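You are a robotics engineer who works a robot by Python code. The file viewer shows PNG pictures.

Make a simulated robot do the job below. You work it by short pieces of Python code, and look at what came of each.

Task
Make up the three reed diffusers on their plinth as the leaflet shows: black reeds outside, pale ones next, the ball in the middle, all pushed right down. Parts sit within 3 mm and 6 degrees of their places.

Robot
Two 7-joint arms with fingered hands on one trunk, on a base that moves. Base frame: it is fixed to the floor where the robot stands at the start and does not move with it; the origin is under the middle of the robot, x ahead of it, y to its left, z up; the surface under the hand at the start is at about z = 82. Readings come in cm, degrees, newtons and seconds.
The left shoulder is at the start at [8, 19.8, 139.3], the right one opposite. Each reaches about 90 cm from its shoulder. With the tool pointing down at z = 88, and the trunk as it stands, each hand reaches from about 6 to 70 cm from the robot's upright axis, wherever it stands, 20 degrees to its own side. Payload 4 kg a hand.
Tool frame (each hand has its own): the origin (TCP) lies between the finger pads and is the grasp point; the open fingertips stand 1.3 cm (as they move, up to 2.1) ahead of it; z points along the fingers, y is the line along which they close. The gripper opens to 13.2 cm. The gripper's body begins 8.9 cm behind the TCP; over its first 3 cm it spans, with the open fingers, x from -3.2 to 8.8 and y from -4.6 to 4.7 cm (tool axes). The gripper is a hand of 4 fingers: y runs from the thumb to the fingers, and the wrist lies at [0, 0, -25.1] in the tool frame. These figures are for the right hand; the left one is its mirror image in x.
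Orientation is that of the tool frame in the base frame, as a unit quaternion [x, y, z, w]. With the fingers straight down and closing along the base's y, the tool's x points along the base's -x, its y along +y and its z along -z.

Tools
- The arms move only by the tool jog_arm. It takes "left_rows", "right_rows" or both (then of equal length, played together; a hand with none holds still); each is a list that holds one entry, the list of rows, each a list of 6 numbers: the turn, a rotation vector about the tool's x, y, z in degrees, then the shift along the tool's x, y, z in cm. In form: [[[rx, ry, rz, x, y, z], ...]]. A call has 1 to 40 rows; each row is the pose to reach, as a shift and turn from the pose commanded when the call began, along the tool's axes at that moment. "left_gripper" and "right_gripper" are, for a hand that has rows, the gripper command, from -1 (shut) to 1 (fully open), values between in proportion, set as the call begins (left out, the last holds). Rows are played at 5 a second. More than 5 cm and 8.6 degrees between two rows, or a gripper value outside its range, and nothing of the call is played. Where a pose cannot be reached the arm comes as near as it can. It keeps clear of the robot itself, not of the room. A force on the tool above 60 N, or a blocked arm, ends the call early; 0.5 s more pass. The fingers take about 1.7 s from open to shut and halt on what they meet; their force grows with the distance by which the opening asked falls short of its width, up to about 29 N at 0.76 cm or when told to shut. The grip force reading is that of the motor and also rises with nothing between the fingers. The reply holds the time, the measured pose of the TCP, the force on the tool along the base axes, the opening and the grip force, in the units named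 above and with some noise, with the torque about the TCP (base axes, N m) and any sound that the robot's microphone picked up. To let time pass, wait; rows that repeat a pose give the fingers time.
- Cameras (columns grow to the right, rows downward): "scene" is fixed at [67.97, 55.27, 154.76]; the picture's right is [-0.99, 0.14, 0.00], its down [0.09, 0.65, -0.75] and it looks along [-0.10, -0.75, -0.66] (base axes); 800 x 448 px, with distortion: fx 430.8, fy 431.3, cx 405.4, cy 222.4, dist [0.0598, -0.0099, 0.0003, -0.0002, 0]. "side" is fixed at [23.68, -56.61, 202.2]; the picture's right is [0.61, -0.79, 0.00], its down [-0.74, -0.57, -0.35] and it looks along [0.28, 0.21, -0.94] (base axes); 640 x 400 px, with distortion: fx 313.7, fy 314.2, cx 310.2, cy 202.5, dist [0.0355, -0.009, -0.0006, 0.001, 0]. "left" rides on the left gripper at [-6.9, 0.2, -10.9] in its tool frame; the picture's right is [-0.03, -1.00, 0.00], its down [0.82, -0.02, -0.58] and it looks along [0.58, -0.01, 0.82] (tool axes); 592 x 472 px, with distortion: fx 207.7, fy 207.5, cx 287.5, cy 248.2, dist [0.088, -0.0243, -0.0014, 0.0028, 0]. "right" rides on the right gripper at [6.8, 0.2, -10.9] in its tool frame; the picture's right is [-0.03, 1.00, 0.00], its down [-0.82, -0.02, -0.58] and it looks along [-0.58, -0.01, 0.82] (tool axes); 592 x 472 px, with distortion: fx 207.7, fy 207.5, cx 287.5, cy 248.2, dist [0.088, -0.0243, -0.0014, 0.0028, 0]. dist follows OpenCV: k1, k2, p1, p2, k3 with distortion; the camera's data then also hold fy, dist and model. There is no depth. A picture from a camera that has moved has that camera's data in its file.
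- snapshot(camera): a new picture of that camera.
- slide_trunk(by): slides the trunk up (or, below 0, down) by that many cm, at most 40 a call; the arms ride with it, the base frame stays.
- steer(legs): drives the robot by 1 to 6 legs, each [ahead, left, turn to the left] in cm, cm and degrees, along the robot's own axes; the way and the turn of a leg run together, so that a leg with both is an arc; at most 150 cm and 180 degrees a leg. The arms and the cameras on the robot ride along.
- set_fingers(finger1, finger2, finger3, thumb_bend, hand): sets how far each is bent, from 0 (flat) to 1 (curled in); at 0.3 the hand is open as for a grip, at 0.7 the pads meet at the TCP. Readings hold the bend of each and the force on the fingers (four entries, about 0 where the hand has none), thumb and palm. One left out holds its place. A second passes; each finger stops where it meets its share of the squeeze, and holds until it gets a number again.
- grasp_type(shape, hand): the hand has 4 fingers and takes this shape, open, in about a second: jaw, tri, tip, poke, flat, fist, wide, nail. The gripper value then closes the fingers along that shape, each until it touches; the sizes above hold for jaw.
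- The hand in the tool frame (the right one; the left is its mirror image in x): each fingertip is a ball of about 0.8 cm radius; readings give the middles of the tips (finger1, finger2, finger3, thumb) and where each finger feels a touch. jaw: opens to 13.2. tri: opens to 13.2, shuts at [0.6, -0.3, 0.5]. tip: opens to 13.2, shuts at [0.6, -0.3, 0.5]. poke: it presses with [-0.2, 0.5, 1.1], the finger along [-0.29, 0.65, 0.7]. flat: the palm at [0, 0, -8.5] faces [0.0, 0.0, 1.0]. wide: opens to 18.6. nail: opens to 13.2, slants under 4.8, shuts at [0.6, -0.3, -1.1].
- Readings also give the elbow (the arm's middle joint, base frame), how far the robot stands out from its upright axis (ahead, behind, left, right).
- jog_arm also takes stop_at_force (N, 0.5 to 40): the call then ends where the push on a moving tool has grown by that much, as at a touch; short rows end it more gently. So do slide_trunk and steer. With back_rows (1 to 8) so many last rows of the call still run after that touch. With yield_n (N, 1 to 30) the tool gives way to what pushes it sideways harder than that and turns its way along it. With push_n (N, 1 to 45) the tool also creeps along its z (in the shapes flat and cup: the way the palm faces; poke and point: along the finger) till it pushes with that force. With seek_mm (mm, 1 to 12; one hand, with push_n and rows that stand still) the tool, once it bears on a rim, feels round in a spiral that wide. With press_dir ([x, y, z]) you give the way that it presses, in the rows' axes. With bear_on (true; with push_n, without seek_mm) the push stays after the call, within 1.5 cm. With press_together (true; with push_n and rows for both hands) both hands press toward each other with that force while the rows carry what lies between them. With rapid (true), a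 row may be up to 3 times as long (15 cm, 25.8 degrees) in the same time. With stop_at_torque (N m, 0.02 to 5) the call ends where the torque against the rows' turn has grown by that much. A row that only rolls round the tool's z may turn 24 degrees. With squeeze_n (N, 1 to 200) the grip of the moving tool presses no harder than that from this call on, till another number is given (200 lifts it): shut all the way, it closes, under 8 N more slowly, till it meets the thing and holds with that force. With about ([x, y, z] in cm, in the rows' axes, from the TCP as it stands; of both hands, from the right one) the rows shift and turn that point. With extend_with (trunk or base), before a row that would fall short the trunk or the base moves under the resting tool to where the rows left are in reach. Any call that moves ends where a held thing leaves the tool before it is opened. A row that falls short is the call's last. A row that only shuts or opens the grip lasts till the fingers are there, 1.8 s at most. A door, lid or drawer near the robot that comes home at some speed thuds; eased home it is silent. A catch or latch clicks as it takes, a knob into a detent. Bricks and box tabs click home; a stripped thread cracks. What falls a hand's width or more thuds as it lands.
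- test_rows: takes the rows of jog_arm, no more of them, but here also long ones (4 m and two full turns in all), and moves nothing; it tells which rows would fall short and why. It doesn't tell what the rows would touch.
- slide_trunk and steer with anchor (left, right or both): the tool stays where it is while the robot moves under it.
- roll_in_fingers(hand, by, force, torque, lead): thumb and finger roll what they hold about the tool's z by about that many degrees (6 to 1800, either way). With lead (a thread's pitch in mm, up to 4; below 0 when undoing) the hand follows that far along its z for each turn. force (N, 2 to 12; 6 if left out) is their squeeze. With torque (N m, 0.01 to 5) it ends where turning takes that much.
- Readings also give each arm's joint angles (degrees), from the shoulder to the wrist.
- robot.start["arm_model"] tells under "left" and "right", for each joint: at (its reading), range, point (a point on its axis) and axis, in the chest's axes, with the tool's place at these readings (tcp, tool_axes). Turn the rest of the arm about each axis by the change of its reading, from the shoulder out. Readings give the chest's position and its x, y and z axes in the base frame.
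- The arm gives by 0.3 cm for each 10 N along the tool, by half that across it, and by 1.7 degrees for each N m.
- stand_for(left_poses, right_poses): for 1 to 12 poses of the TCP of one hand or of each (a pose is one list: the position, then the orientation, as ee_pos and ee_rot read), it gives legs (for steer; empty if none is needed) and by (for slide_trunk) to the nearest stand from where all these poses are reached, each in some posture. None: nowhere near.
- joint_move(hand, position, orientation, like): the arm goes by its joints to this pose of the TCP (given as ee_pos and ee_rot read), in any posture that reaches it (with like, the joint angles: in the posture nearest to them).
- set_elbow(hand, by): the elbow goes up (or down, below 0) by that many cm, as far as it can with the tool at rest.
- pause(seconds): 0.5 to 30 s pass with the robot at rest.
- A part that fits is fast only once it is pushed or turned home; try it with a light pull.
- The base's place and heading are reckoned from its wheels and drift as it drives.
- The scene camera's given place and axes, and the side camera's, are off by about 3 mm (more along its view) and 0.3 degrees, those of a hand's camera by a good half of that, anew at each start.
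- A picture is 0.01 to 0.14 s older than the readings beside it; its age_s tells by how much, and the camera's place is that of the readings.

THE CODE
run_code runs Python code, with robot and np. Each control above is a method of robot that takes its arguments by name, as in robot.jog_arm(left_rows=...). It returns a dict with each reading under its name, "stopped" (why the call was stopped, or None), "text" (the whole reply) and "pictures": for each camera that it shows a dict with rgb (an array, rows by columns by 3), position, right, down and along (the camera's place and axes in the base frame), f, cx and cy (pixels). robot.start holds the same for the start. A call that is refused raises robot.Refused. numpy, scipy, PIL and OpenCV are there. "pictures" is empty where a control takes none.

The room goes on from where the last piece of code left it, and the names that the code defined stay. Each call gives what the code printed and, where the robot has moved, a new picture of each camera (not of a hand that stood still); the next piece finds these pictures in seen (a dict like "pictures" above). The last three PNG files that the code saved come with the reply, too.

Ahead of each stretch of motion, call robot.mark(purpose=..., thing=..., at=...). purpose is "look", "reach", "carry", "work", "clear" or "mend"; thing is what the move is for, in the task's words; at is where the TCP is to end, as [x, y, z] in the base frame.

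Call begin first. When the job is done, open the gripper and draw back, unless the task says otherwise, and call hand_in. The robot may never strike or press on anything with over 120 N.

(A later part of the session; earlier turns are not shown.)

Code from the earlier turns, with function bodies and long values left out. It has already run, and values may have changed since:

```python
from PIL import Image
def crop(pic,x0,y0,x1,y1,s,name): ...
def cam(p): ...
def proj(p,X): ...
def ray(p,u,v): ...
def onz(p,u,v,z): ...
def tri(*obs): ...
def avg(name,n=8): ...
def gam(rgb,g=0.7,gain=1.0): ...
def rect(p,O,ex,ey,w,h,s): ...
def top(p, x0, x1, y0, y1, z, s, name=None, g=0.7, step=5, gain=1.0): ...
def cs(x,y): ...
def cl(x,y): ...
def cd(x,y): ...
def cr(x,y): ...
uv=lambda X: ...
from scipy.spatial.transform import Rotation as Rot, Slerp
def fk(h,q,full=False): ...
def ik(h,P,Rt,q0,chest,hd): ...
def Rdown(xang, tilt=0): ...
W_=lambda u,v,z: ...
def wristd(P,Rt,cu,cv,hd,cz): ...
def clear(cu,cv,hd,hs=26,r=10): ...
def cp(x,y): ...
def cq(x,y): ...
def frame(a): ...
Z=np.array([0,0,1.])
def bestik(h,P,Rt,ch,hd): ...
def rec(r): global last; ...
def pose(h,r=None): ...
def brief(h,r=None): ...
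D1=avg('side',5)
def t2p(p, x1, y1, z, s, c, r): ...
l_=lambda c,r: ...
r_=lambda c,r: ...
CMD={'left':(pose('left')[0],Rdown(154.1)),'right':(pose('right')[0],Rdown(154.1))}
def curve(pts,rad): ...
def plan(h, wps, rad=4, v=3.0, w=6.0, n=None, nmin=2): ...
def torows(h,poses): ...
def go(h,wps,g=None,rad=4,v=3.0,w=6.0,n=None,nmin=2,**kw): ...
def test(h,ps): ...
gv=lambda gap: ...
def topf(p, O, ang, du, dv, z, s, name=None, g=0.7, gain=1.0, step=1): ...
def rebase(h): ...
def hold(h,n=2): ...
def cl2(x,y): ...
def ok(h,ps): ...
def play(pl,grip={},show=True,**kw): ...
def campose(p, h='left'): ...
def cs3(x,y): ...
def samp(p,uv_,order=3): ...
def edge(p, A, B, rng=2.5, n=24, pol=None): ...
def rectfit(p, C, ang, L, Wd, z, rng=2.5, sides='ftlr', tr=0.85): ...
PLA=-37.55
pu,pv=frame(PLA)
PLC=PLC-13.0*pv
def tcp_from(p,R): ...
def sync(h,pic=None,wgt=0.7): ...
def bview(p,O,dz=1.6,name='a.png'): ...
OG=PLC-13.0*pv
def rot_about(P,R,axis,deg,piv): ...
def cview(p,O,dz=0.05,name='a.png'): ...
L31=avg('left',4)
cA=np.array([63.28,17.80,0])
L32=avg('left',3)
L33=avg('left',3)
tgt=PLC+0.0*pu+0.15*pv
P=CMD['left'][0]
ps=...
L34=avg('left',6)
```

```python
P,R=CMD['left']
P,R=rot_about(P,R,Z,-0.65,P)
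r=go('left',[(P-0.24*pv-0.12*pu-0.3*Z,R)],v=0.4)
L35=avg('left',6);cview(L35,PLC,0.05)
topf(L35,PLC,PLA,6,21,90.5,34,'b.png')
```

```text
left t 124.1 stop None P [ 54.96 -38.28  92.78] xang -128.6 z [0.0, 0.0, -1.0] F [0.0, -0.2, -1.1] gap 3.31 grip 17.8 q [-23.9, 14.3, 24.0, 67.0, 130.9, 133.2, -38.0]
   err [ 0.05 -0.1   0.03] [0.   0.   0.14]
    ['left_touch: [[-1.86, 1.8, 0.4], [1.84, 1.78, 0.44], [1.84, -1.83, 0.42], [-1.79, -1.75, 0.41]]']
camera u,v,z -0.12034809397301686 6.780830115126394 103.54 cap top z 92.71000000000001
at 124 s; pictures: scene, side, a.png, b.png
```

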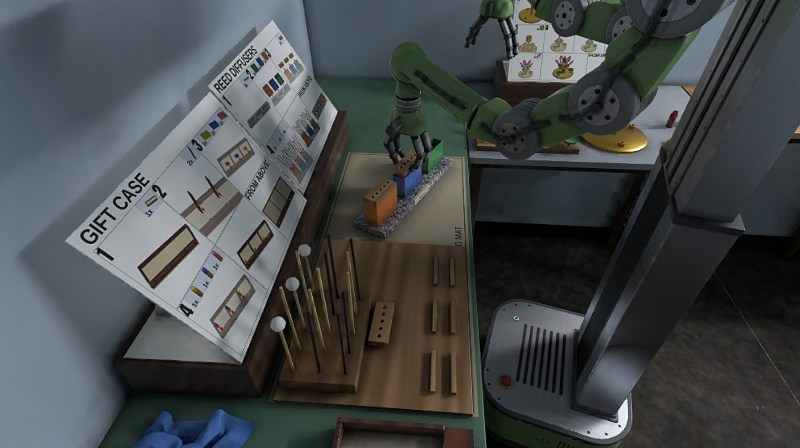

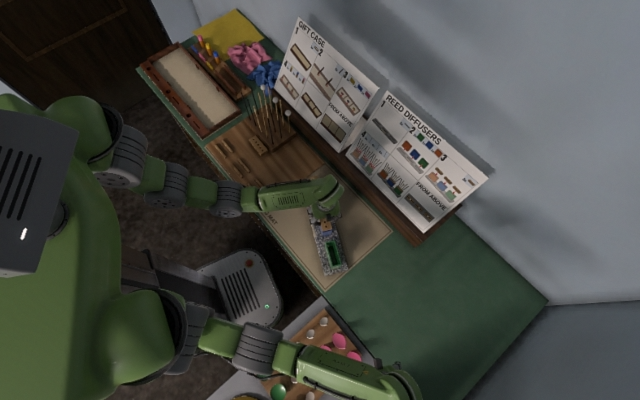

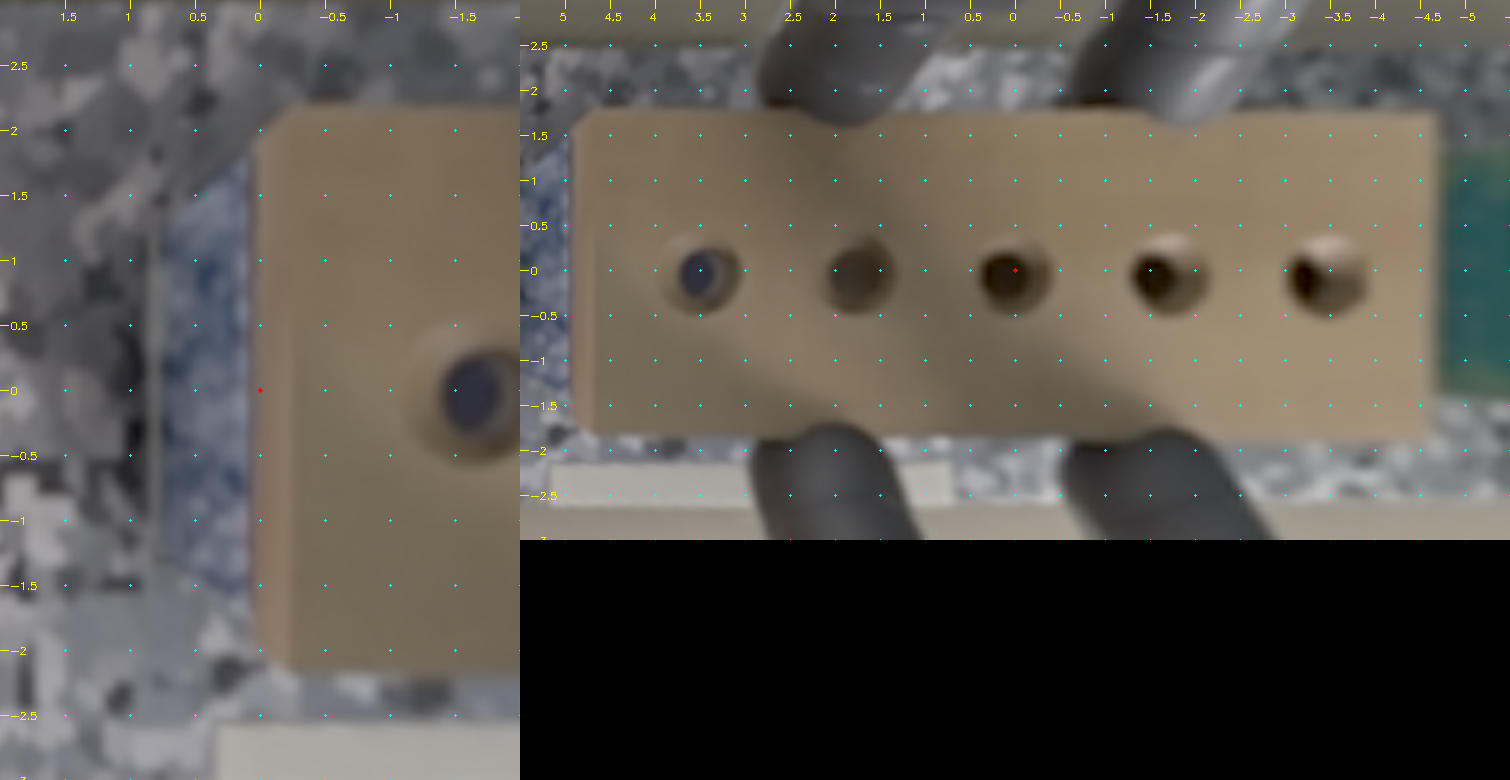

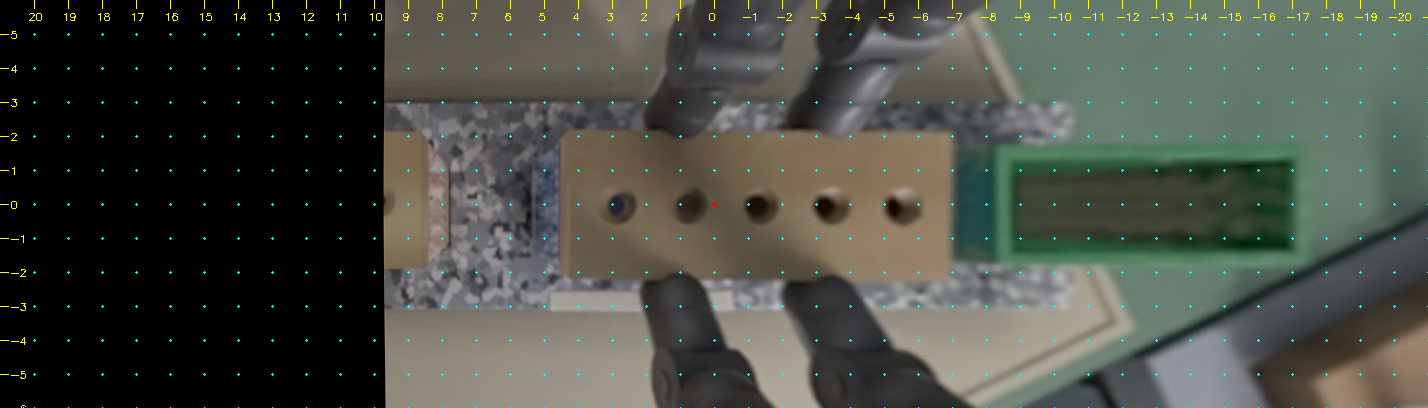

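```python
P,R=CMD['left'];d=-0.06*pv+0.08*pu
r=go('left',[(P+d-0.15*Z,None),(P+d-1.5*Z,None)],v=0.3,rad=0.05,stop_at_force=6)
print(r['left_ft_torque'])
if pose('left')[0][2]<92.05:
    robot.mark(purpose='work',thing='cap',at=[float(P[0]),float(P[1]),91.7])
    r=play({'left':hold('left',5)},push_n=15)
L36=avg('left',5);cview(L36,PLC)
S5=avg('scene',5);crop(gam(S5['rgb'],0.6),360,135,450,235,10,'b.png')
```

```text
left t 126.0 stop stopped in row 7 (left hand): the force on the tool changed by as much as was asked; the commanded pose now lies on the row's line, as far along as the tool got P [ 55.11 -38.4   91.72] xang -128.6 z [-0.0053, 0.0019, -1.0] F [-0.9, 0.4, 0.4] gap 3.31 grip 18.0 q [-23.9, 15.2, 22.2, 66.3, 132.7, 130.6, -36.1]
   err [ 0.17 -0.13  0.47] [0.11 0.31 0.14]
    ['left_touch: [[-1.74, 1.72, 0.37], [1.76, 1.79, 0.51], [1.84, -1.8, 0.47], [-1.85, -1.81, 0.42]]', "stopped in row 7 (left hand): the force on the tool changed by as much as was asked; the commanded pose now lies on the row's line, as far along as the tool got"]
[0.02, 0.01, 0.03]
left t 127.2 stop None P [ 55.19 -38.43  91.51] xang -128.5 z [-0.0009, -0.0027, -1.0] F [-2.3, 2.3, 13.9] gap 3.32 grip 18.2 q [-23.8, 15.8, 21.6, 65.8, 133.5, 129.4, -35.5]
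   err [ 0.08 -0.03 -0.21] [-0.15  0.05  0.24]
    ['left_mean force: [-3.2, 1.27, 11.86]', 'left_touch: [[-1.77, 1.92, 0.37], [1.83, 1.9, 0.47], [1.84, -1.79, 0.36], [-1.72, -1.65, 0.41]]']
camera u,v,z 0.10708983555729777 6.829533176744371 102.42 cap top z 91.59
at 127 s; pictures: scene, left, side, a.png, b.png
```

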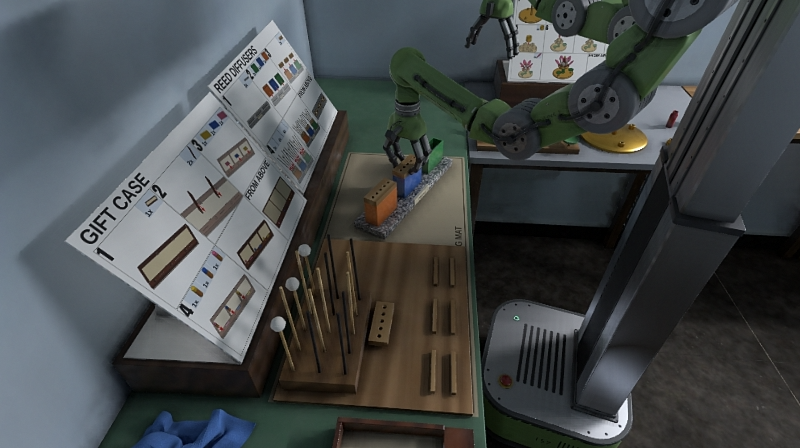

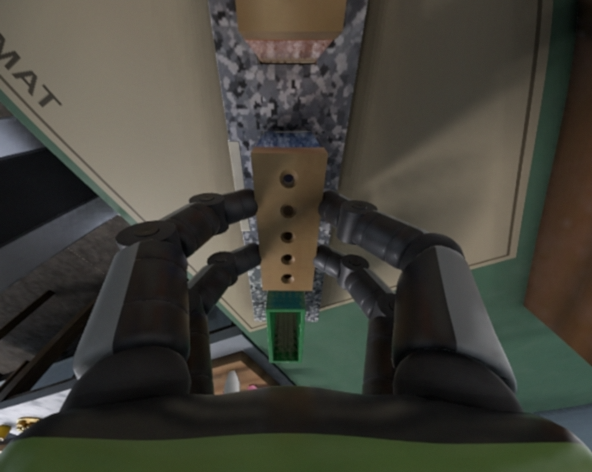

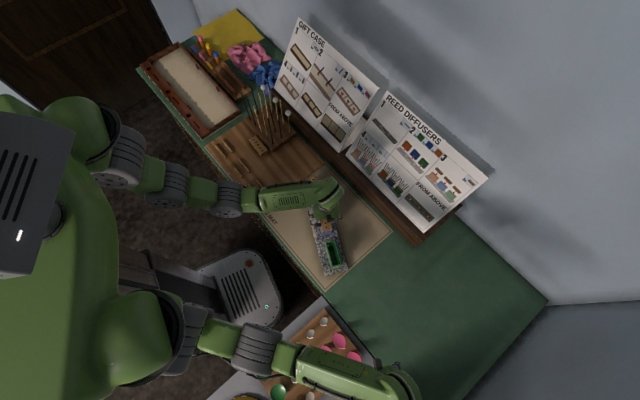

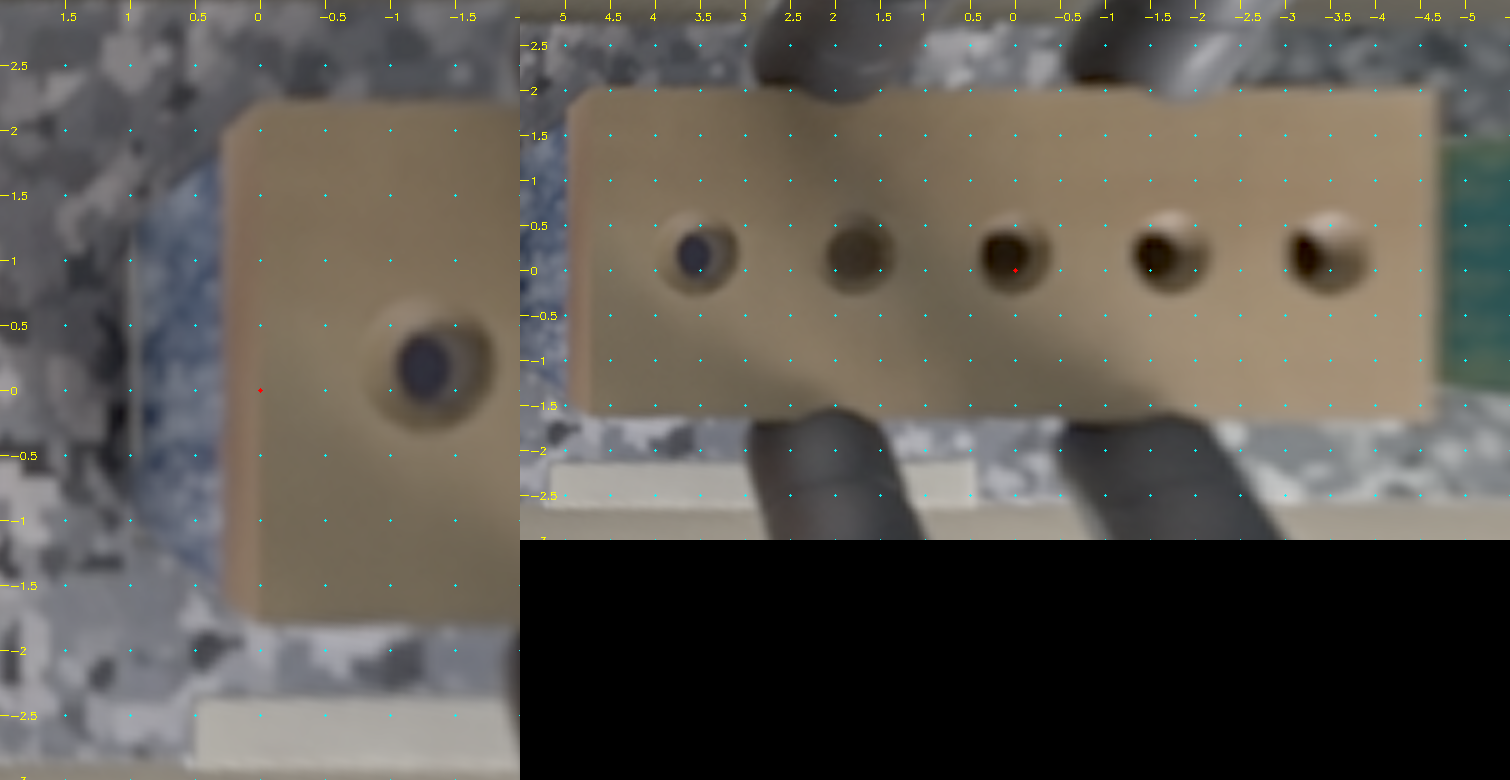

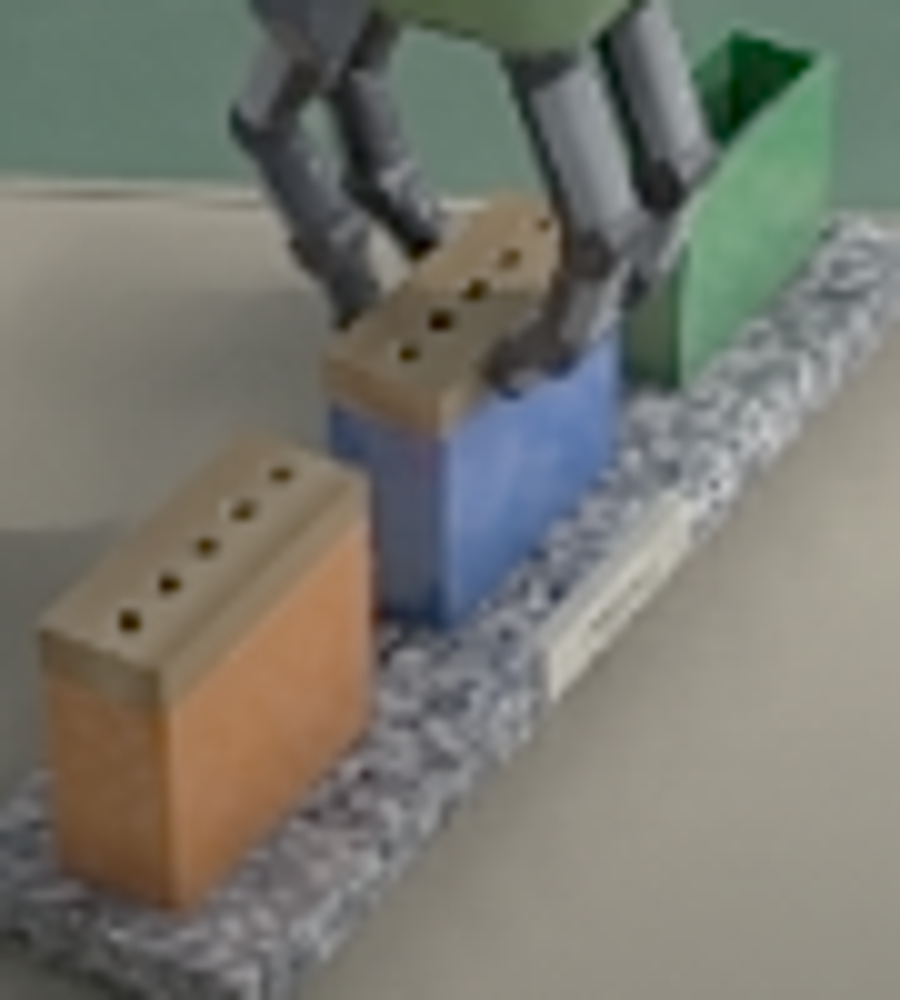

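```python
cB=np.array([65.74,5.4,0]);bu,bv=frame(-13.7);tB=cB-1.8*bu
robot.mark(purpose='reach',thing='cap',at=[float(tB[0]),float(tB[1]),90.0])
P=CMD['left'][0]-0.5*Z;CMD['left']=(P,Rdown(-128.5))
ps=hold('left',1)+plan('left',[(P+4.5*Z,None),([56,-15,96],Rdown(-60)),([59,3,93.5],Rdown(-16)),(tB+90*Z,Rdown(-13.7))],rad=6,v=3.2)
print(len(ps))
if ok('left',ps): r=play({'left':ps},{'left':gv(10.8)})
L37=avg('left',4)
topf(L37,cB,-13.7,7,9,85.0,65,'a.png',g=0.6)
```

```text
29
left t 137.2 stop None P [64.02  6.06 89.8 ] xang -13.6 z [-0.0062, -0.0013, -1.0] F [-0.1, 0.6, 0.4] gap 10.67 grip 0.0 q [36.7, 4.5, 15.6, 87.4, 127.9, 137.5, 13.4]
   err [ 0.03  0.23 -0.2 ] [-0.07  0.35  0.15]
at 137 s; pictures: scene, left, side, a.png
```

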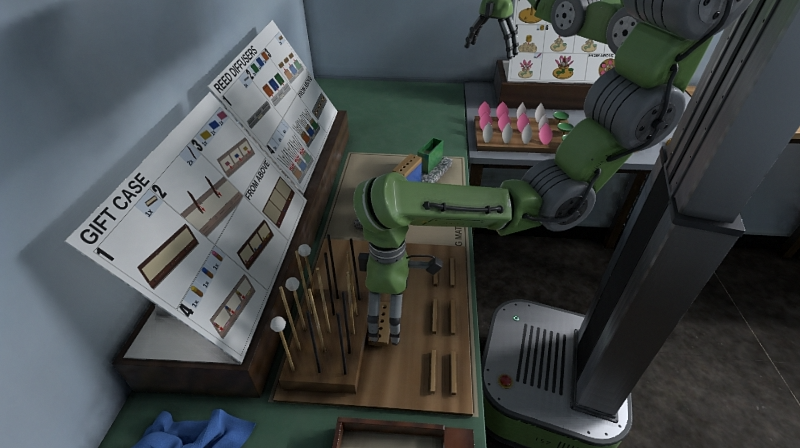

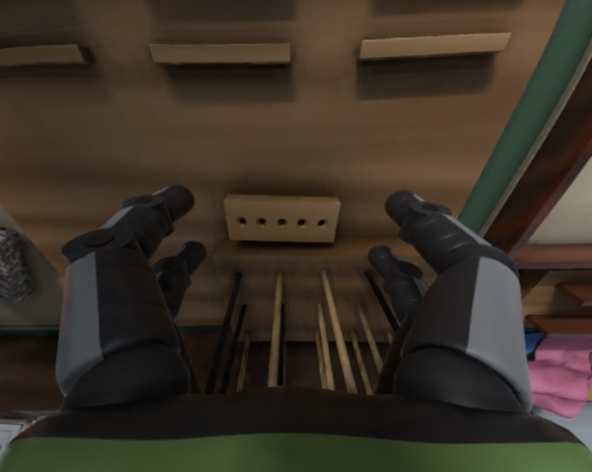

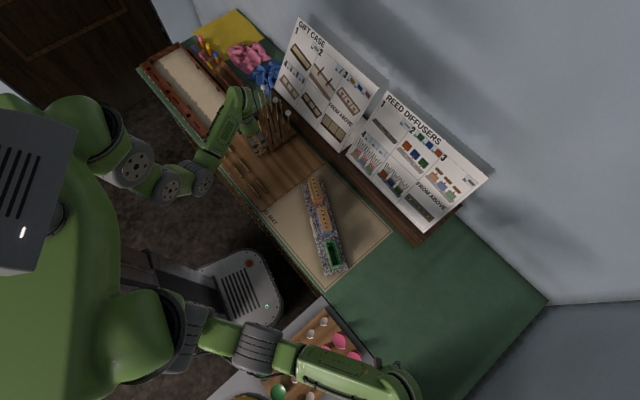

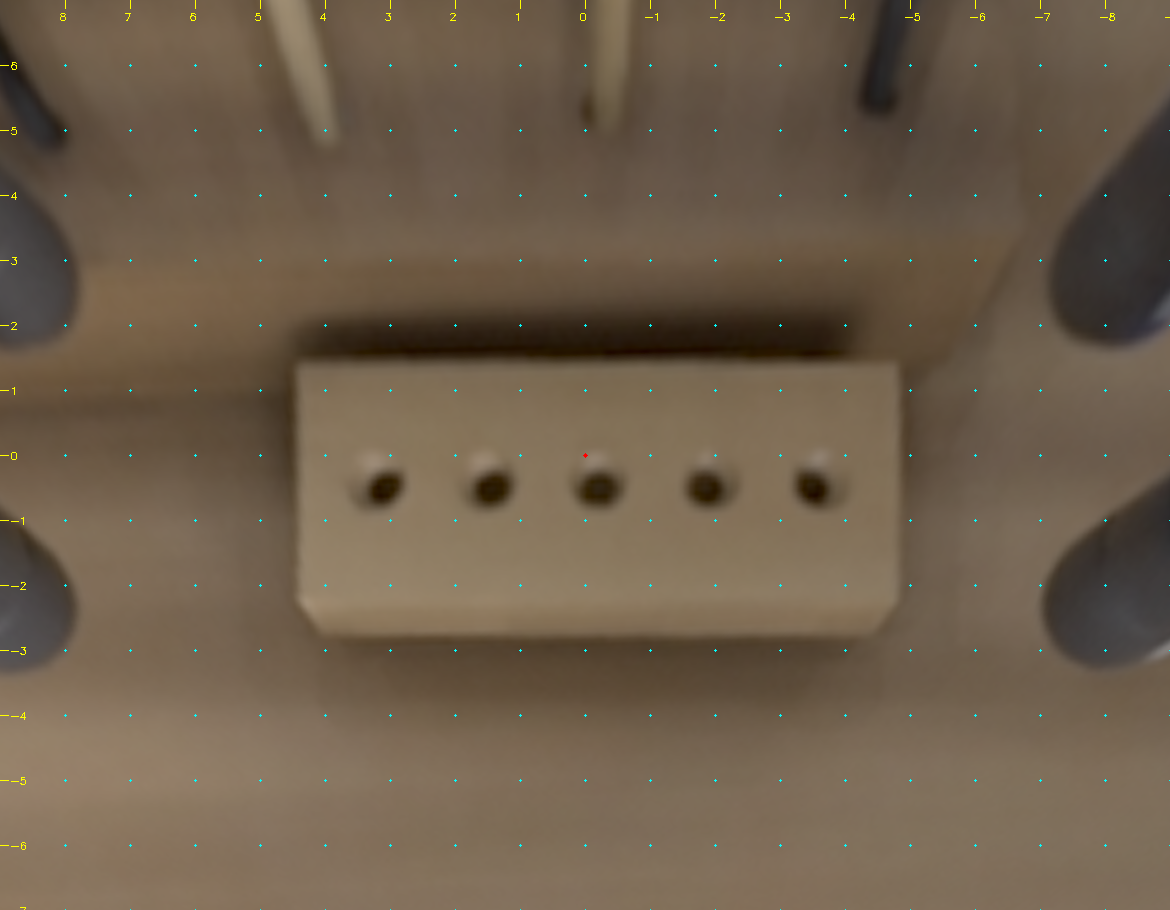

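```python
sync('left',L37,1.0)
cB2=cB-0.3*bu-0.2*bv;tB=cB2-1.8*bu
robot.mark(purpose='reach',thing='cap',at=[float(tB[0]),float(tB[1]),84.95])
r=go('left',[(tB+87.5*Z,Rdown(-13.8)),(tB+84.95*Z,None)],v=1.5)
L38=avg('left',4)
topf(L38,cB2,-13.7,6,8,84.5,75,'a.png',g=0.6)
print(r['left_fingertips'])
```

```text
left t 138.6 stop None P [63.74  5.52 85.01] xang -13.6 z [-0.0064, -0.0033, -1.0] F [0.6, -0.3, 0.0] gap 10.67 grip 0.0 q [36.1, 5.8, 9.5, 84.4, 136.6, 124.5, 22.6]
   err [ 0.09 -0.18  0.06] [-0.19  0.37  0.25]
[[-1.78, 6.22, 0.74], [1.74, 6.19, 0.61], [1.84, -6.18, 0.61], [-1.93, -6.18, 0.55]]
at 139 s; pictures: scene, left, side, a.png
```

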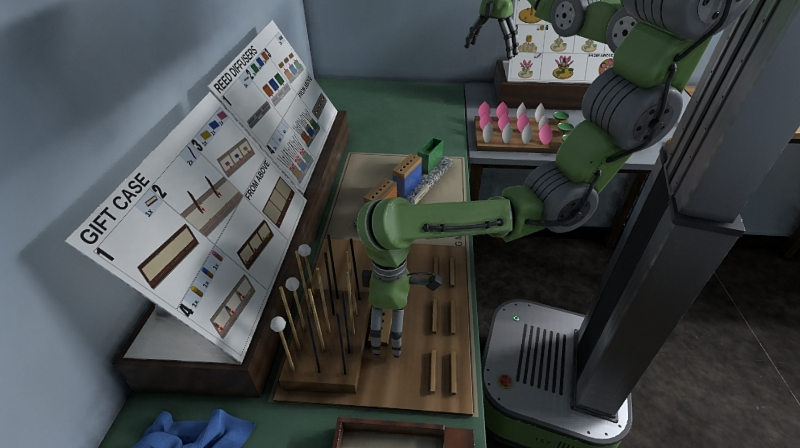

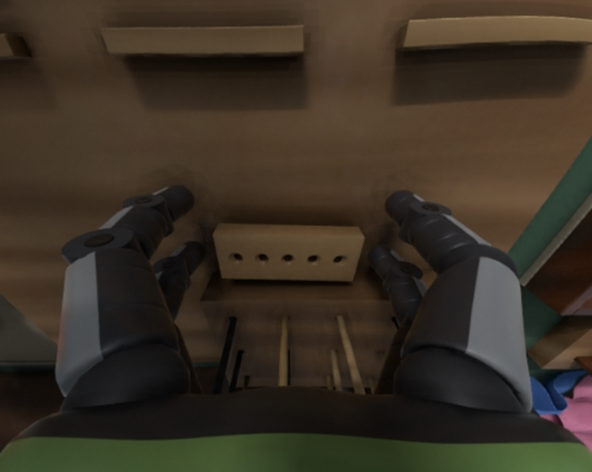

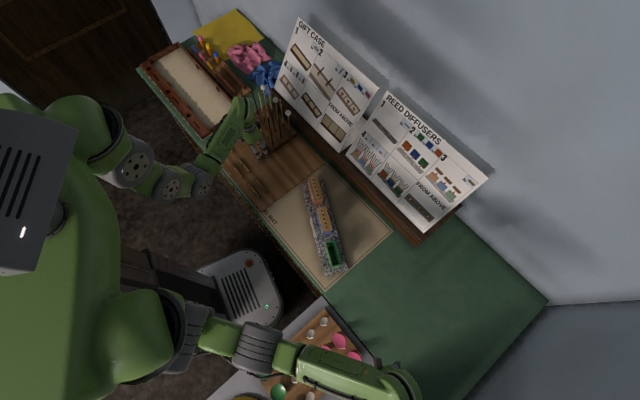

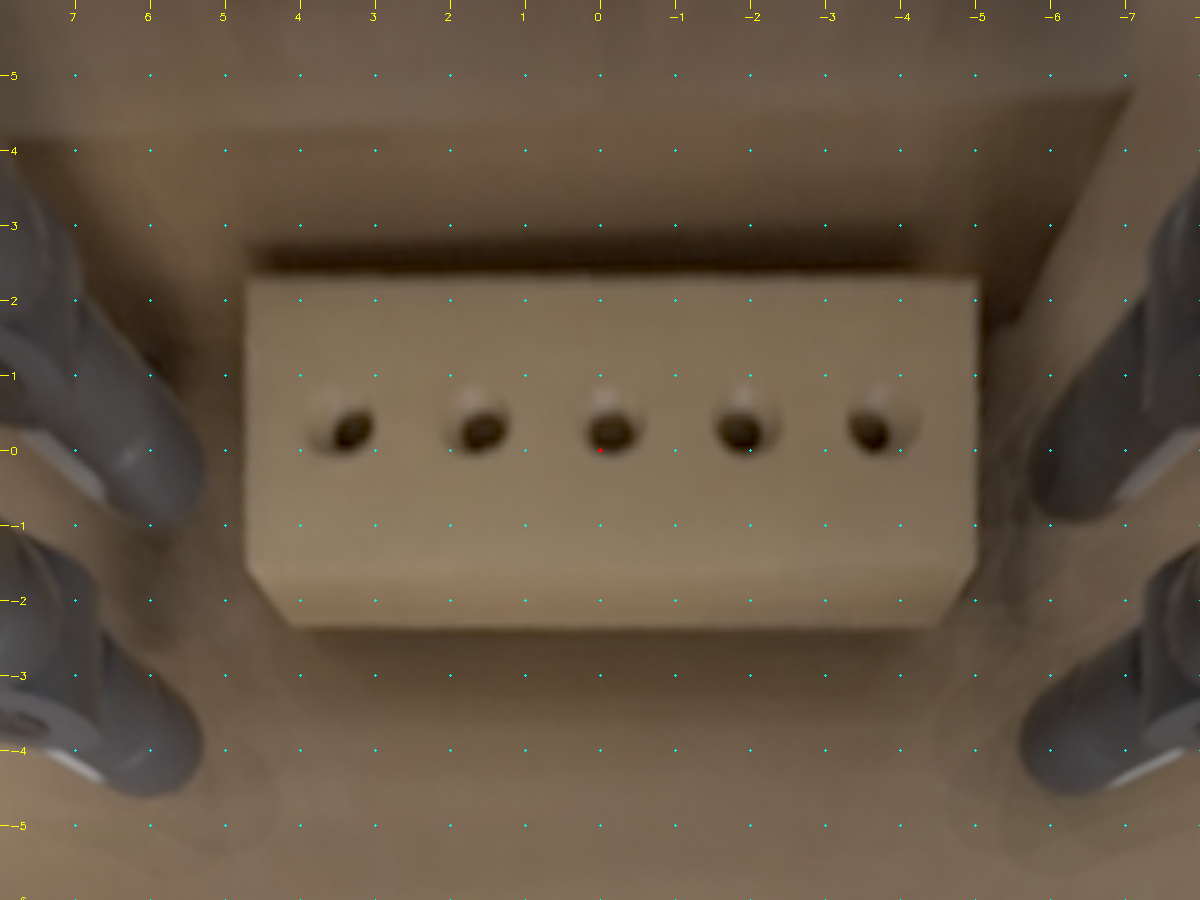

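```python
r=rec(robot.set_fingers(finger2=0.7,finger3=0.7,hand='left'))
for k in ('left_bend','left_finger forces','left_fingertips','left_touch','left_finger_gap','left_gripper_force','left_wrist_force'): print(k,r.get(k))
L39=avg('left',3)
topf(L39,cB2,-13.7,6,8,85.0,75,'a.png',g=0.6)
```

```text
left_bend [0.38, 0.43, 0.43, 0.39]
left_finger forces [0.0, 6.0, 5.7, 0.0, 0.1, 0.1]
left_fingertips [[-1.78, 6.22, 0.74], [1.85, 5.22, 0.76], [1.83, -5.1, 0.68], [-1.93, -6.18, 0.55]]
left_touch [None, [1.78, 4.66, 0.71], [1.77, -4.64, 0.67], None]
left_finger_gap 10.85
left_gripper_force 5.5
left_wrist_force [0.7, 0.0, 0.3]
at 140 s; pictures: scene, side, a.png
```

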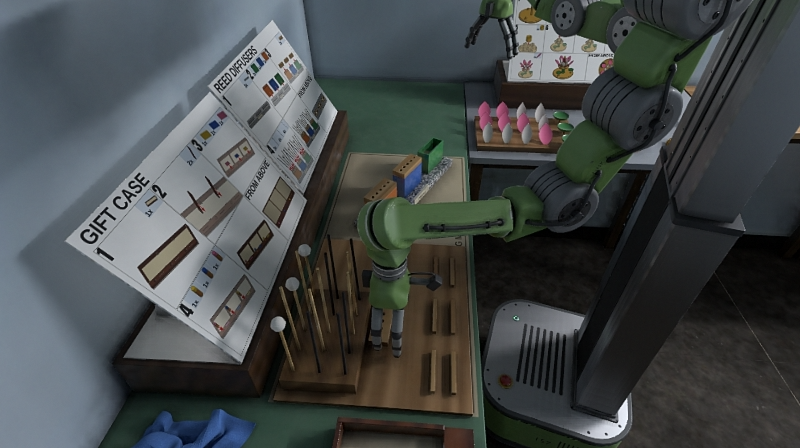

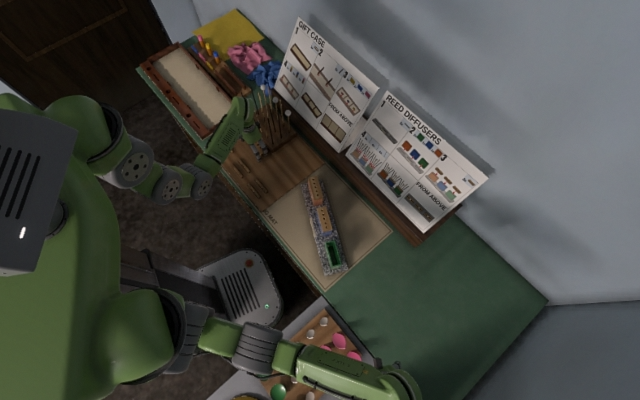

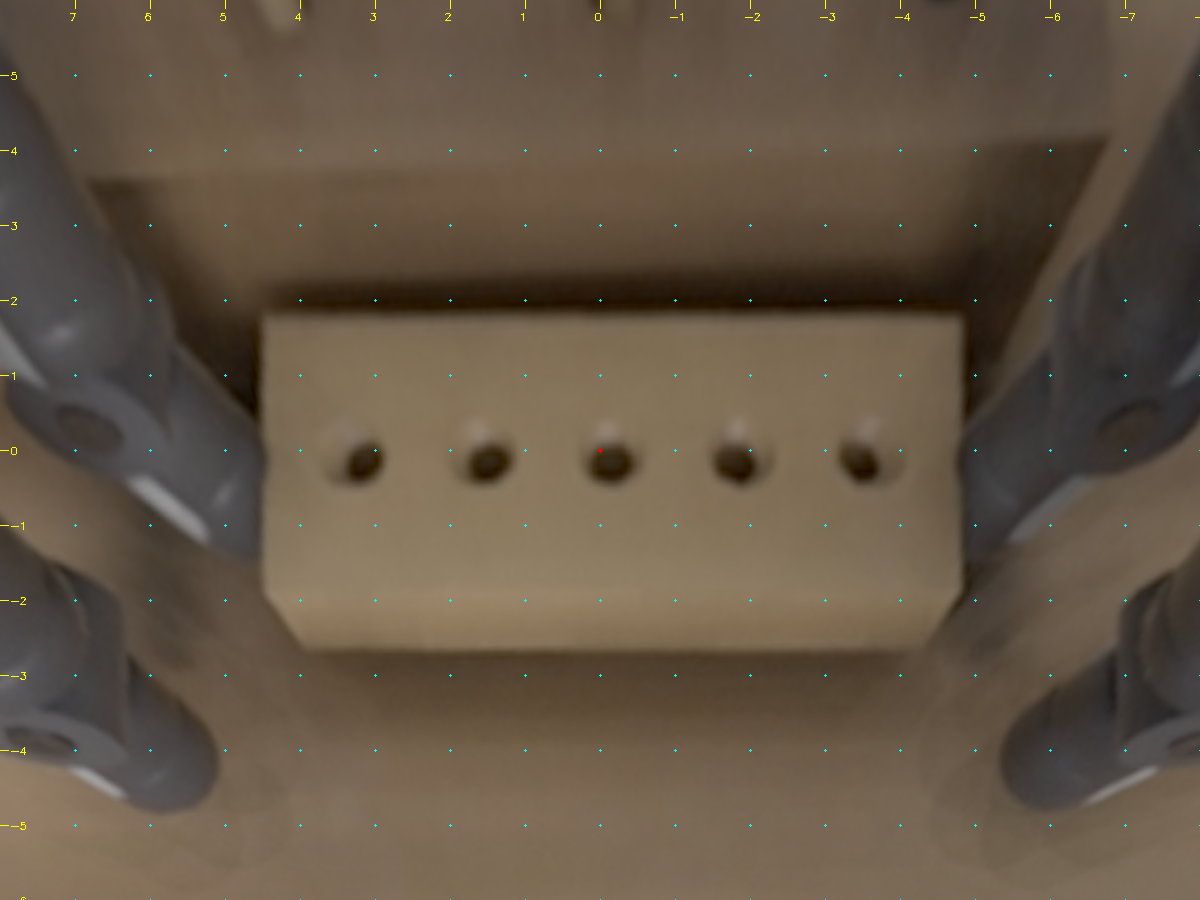

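```python
sync('left',L39,0.7)
tgt=OG-1.8*pu
robot.mark(purpose='carry',thing='cap',at=[float(tgt[0]),float(tgt[1]),91.7])
P=CMD['left'][0]
ps=plan('left',[(P+[-0.3,0,3],None),(P+[-3,-3,9],None),([54,-22,96.5],Rdown(-28)),(tgt+96*Z,Rdown(PLA)),(tgt+93.1*Z,None)],rad=3,v=2.8)
print(len(ps))
if ok('left',ps): r=play({'left':ps})
L40=avg('left',6)
z=L40['position'][2]-10.88+0.0
a=topf(L40,OG,PLA,4.5,6.5,90.45,90,g=0.6,step=0.5);b=topf(L40,OG,PLA,3,6.5,z,90,g=0.6,step=0.5)
Image.fromarray(np.vstack([a,b])).save('a.png');c=L40['position']-OG;print(c@pu,c@pv,c[2],z)
```

```text
29
left t 146.4 stop None P [ 45.61 -47.61  93.08] xang -37.6 z [-0.0019, 0.0006, -1.0] F [-0.1, 0.5, -0.7] gap 10.85 grip 5.4 q [-38.9, 29.6, 2.4, 73.6, 130.6, 133.6, 67.8]
   err [-0.1  -0.22 -0.02] [ 0.04  0.11 -0.01]
    ['left_touch: [-, [1.81, 4.61, 0.72], [1.87, -4.6, 0.67], -]']
-8.585414143218173 -0.3990697057824568 104.0 93.12
at 146 s; pictures: scene, left, side, a.png
```

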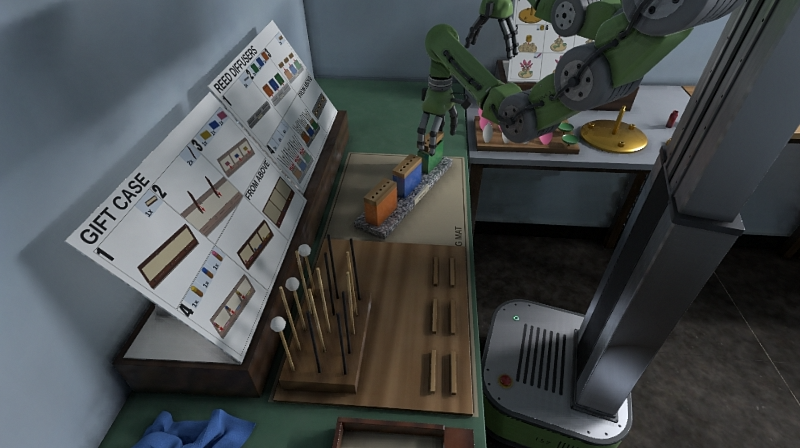

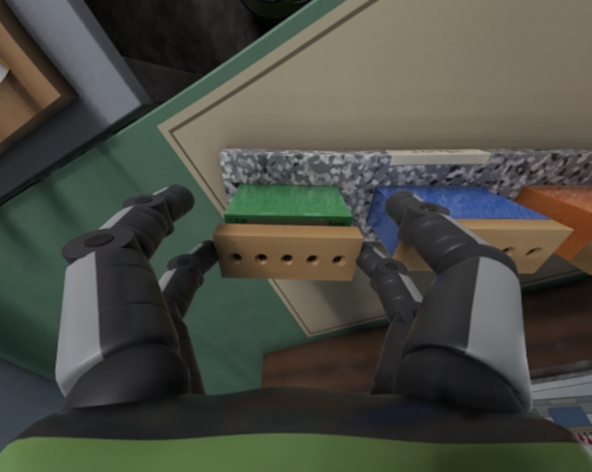

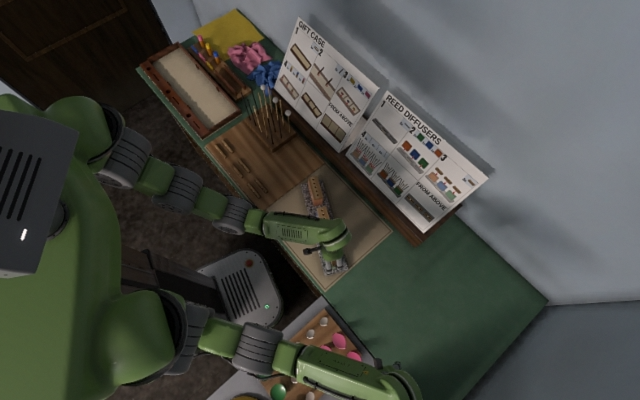

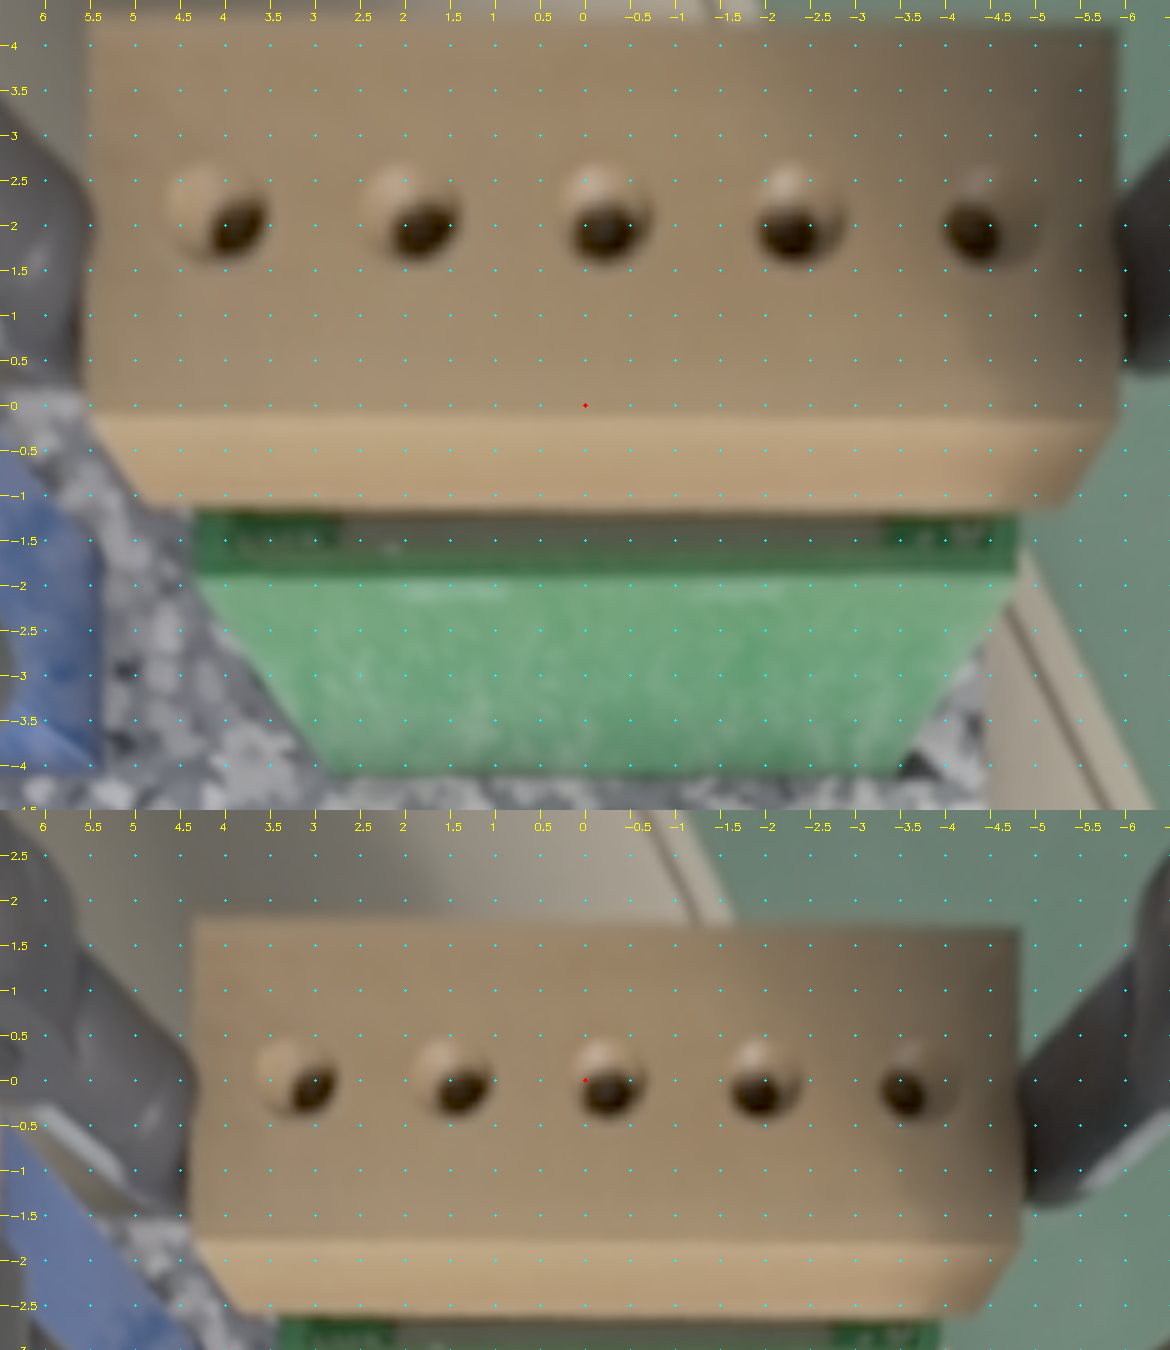

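```python
P,R=CMD['left'];P,R=rot_about(P,R,Z,0.35,P+1.8*pu);d=-0.01*pv-0.04*pu
r=go('left',[(P+d-0.35*Z,R),(P+d-1.9*Z,None)],v=0.3,rad=0.05,stop_at_force=4)
print(r['left_ft_torque'])
L41=avg('left',6)
def sview(p,O):
    z=p['position'][2]-10.88+0.0
    a=topf(p,O,PLA,4.5,6.5,90.42,90,g=0.6,step=0.5);b=topf(p,O,PLA,3,6.5,z,90,g=0.6,step=0.5)
    Image.fromarray(np.vstack([a,b])).save('a.png');c=p['position']-O;print(c@pu,c@pv,c[2],z)
sview(L41,OG)
```

```text
left t 148.6 stop stopped in row 8 (left hand): the force on the tool changed by as much as was asked; the commanded pose now lies on the row's line, as far along as the tool got P [ 45.67 -47.52  91.76] xang -37.1 z [-0.0032, 0.0032, -1.0] F [-1.5, -0.5, 0.8] gap 10.85 grip 6.4 q [-38.9, 29.9, 1.1, 72.4, 133.1, 129.9, 70.7]
   err [ 0.   -0.14  0.56] [0.18 0.18 0.11]
    ['left_touch: [-, [1.97, 4.65, 0.72], [1.88, -4.56, 0.73], -]', "stopped in row 8 (left hand): the force on the tool changed by as much as was asked; the commanded pose now lies on the row's line, as far along as the tool got"]
[0.01, -0.01, -0.04]
-8.748832841922415 -0.4490129627228449 102.61 91.73
at 149 s; pictures: scene, left, side, a.png
```

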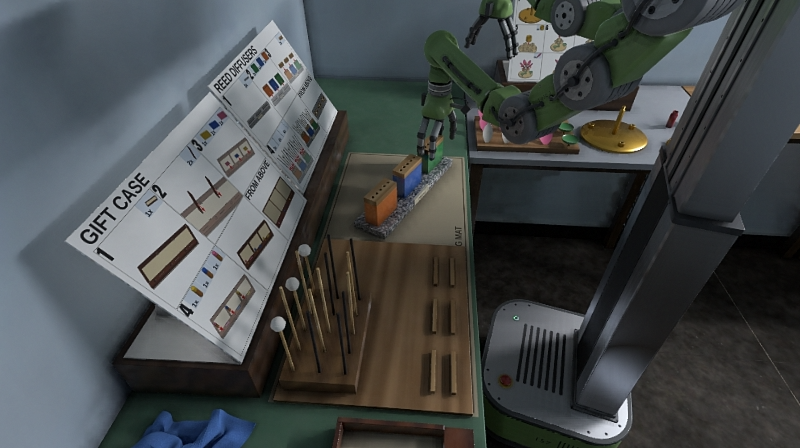

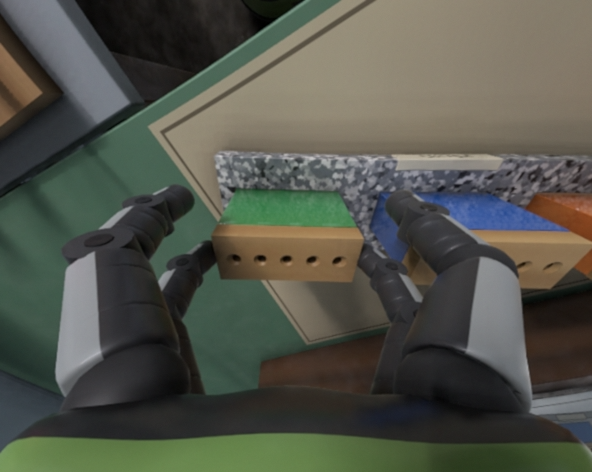

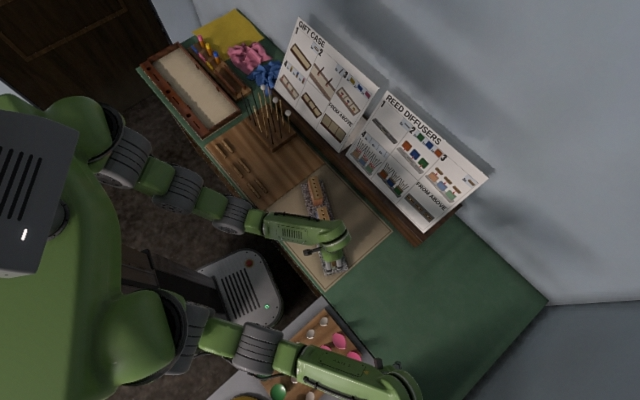

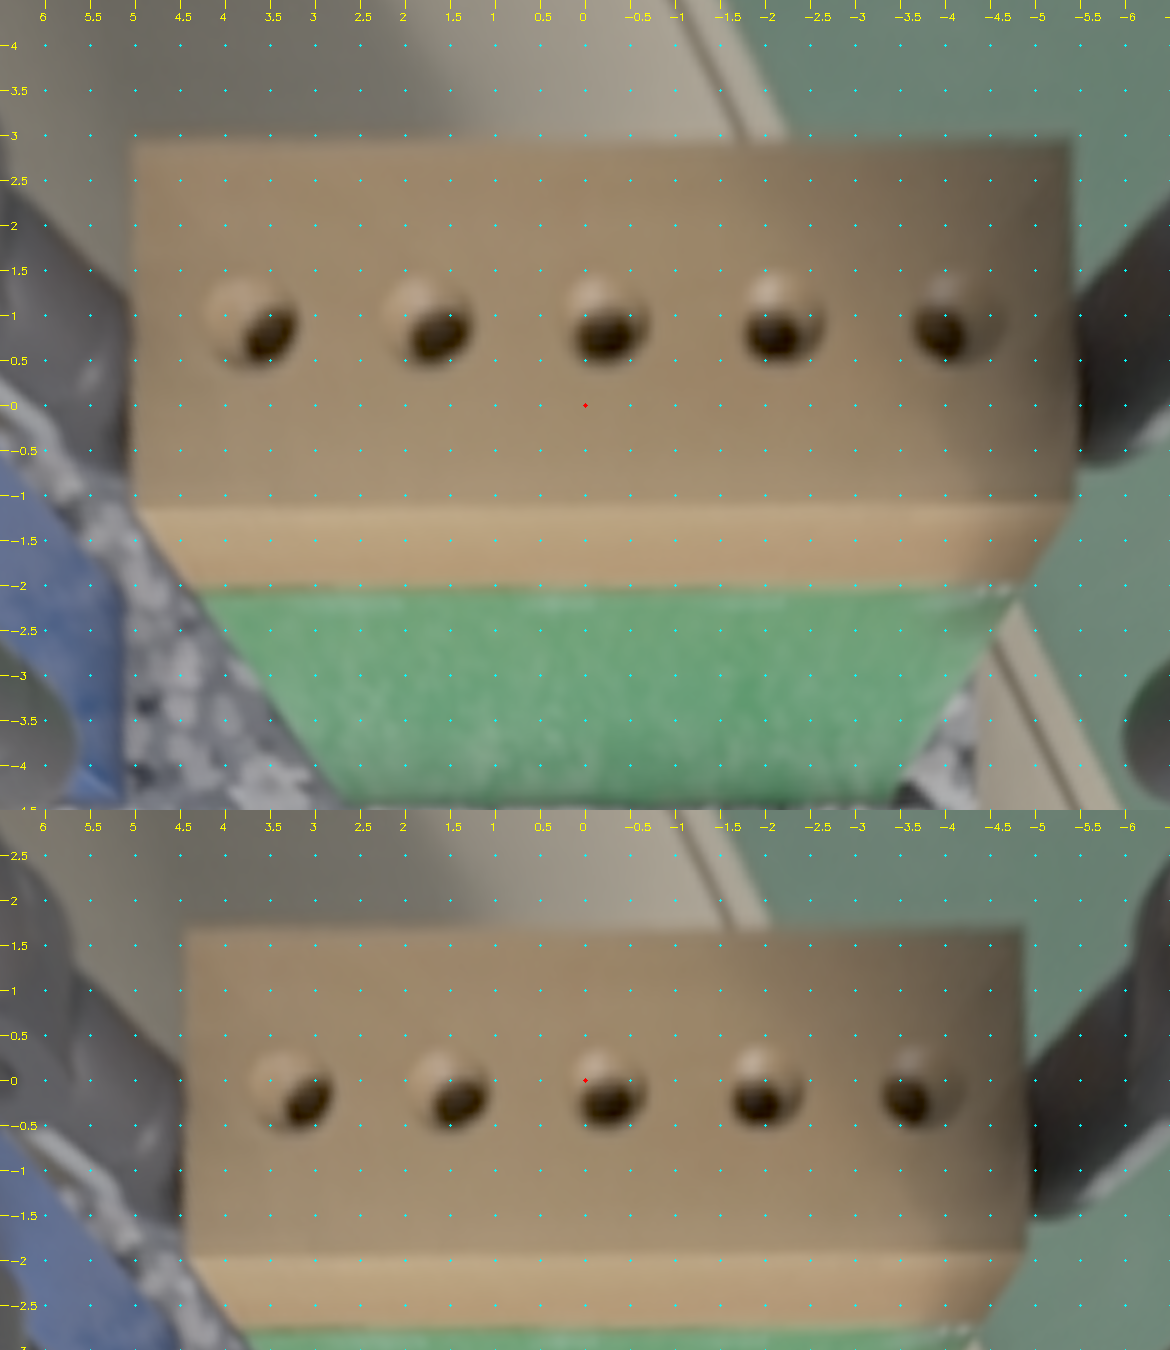

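```python
robot.mark(purpose='work',thing='cap',at=[45.67,-47.5,91.7])
r=play({'left':hold('left',3)},push_n=6)
L42=avg('left',5)
# camera in the tool frame
def toolcam(p):
    q=dict(p);q['position']=np.array([-6.85,0.22,-10.88])
    return q
Rs=[]
for p,rr in [(robot.start['pictures']['left'],robot.start)]:
    R=Rot.from_quat(rr['left_ee_rot']).as_matrix();print(R.T@p['right'],R.T@p['down'],R.T@p['along'])
np.set_printoptions(precision=4)
R=Rot.from_quat(robot.start['left_ee_rot']).as_matrix();p=robot.start['pictures']['left']
print(R.T@p['right'],R.T@p['down'],R.T@p['along'])
R=pose('left')[1];p=r['pictures']['left'];print(R.T@p['right'],R.T@p['down'],R.T@p['along'],R.T@(p['position']-pose('left')[0]))
R=pose('left')[1];p=L42;print(R.T@p['right'],R.T@p['down'],R.T@p['along'],R.T@(p['position']-pose('left')[0]))
np.set_printoptions(precision=2)
for sa,sb in [((304,250),(263,87)),((292,284),(275,100)),((278,324),(287,113))]: pass
crop(gam(D1['rgb'],0.6),235,70,305,150,12,'a.png')
crop(gam(S5['rgb'],0.6),262,228,372,395,8,'b.png')
```

```text
left t 149.4 stop None P [ 45.68 -47.6   91.6 ] xang -37.1 z [0.0013, -0.0025, -1.0] F [0.2, 1.1, 5.1] gap 10.85 grip 6.4 q [-39.0, 30.0, 0.8, 72.2, 133.7, 128.9, 71.4]
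   err [ 0.01 -0.08 -0.16] [-0.15 -0.07  0.11]
    ['left_mean force: [-0.11, 0.34, 2.86]', 'left_touch: [-, [1.93, 4.5, 0.63], [1.87, -4.63, 0.73], -]']
[-0.02 -1.   -0.  ] [ 0.81 -0.02 -0.58] [ 0.58 -0.01  0.81]
[-0.0236 -0.9997 -0.0002] [ 0.8147 -0.0191 -0.5796] [ 0.5794 -0.0138  0.8148]
Traceback (most recent call last):
  File "code64", line 15, in <module>
    R=pose('left')[1];p=r['pictures']['left'];print(R.T@p['right'],R.T@p['down'],R.T@p['along'],R.T@(p['position']-pose('left')[0]))
                        ~~~~~~~~~~~~~^^^^^^^^
KeyError: 'left'
at 149 s; pictures: scene, side
```

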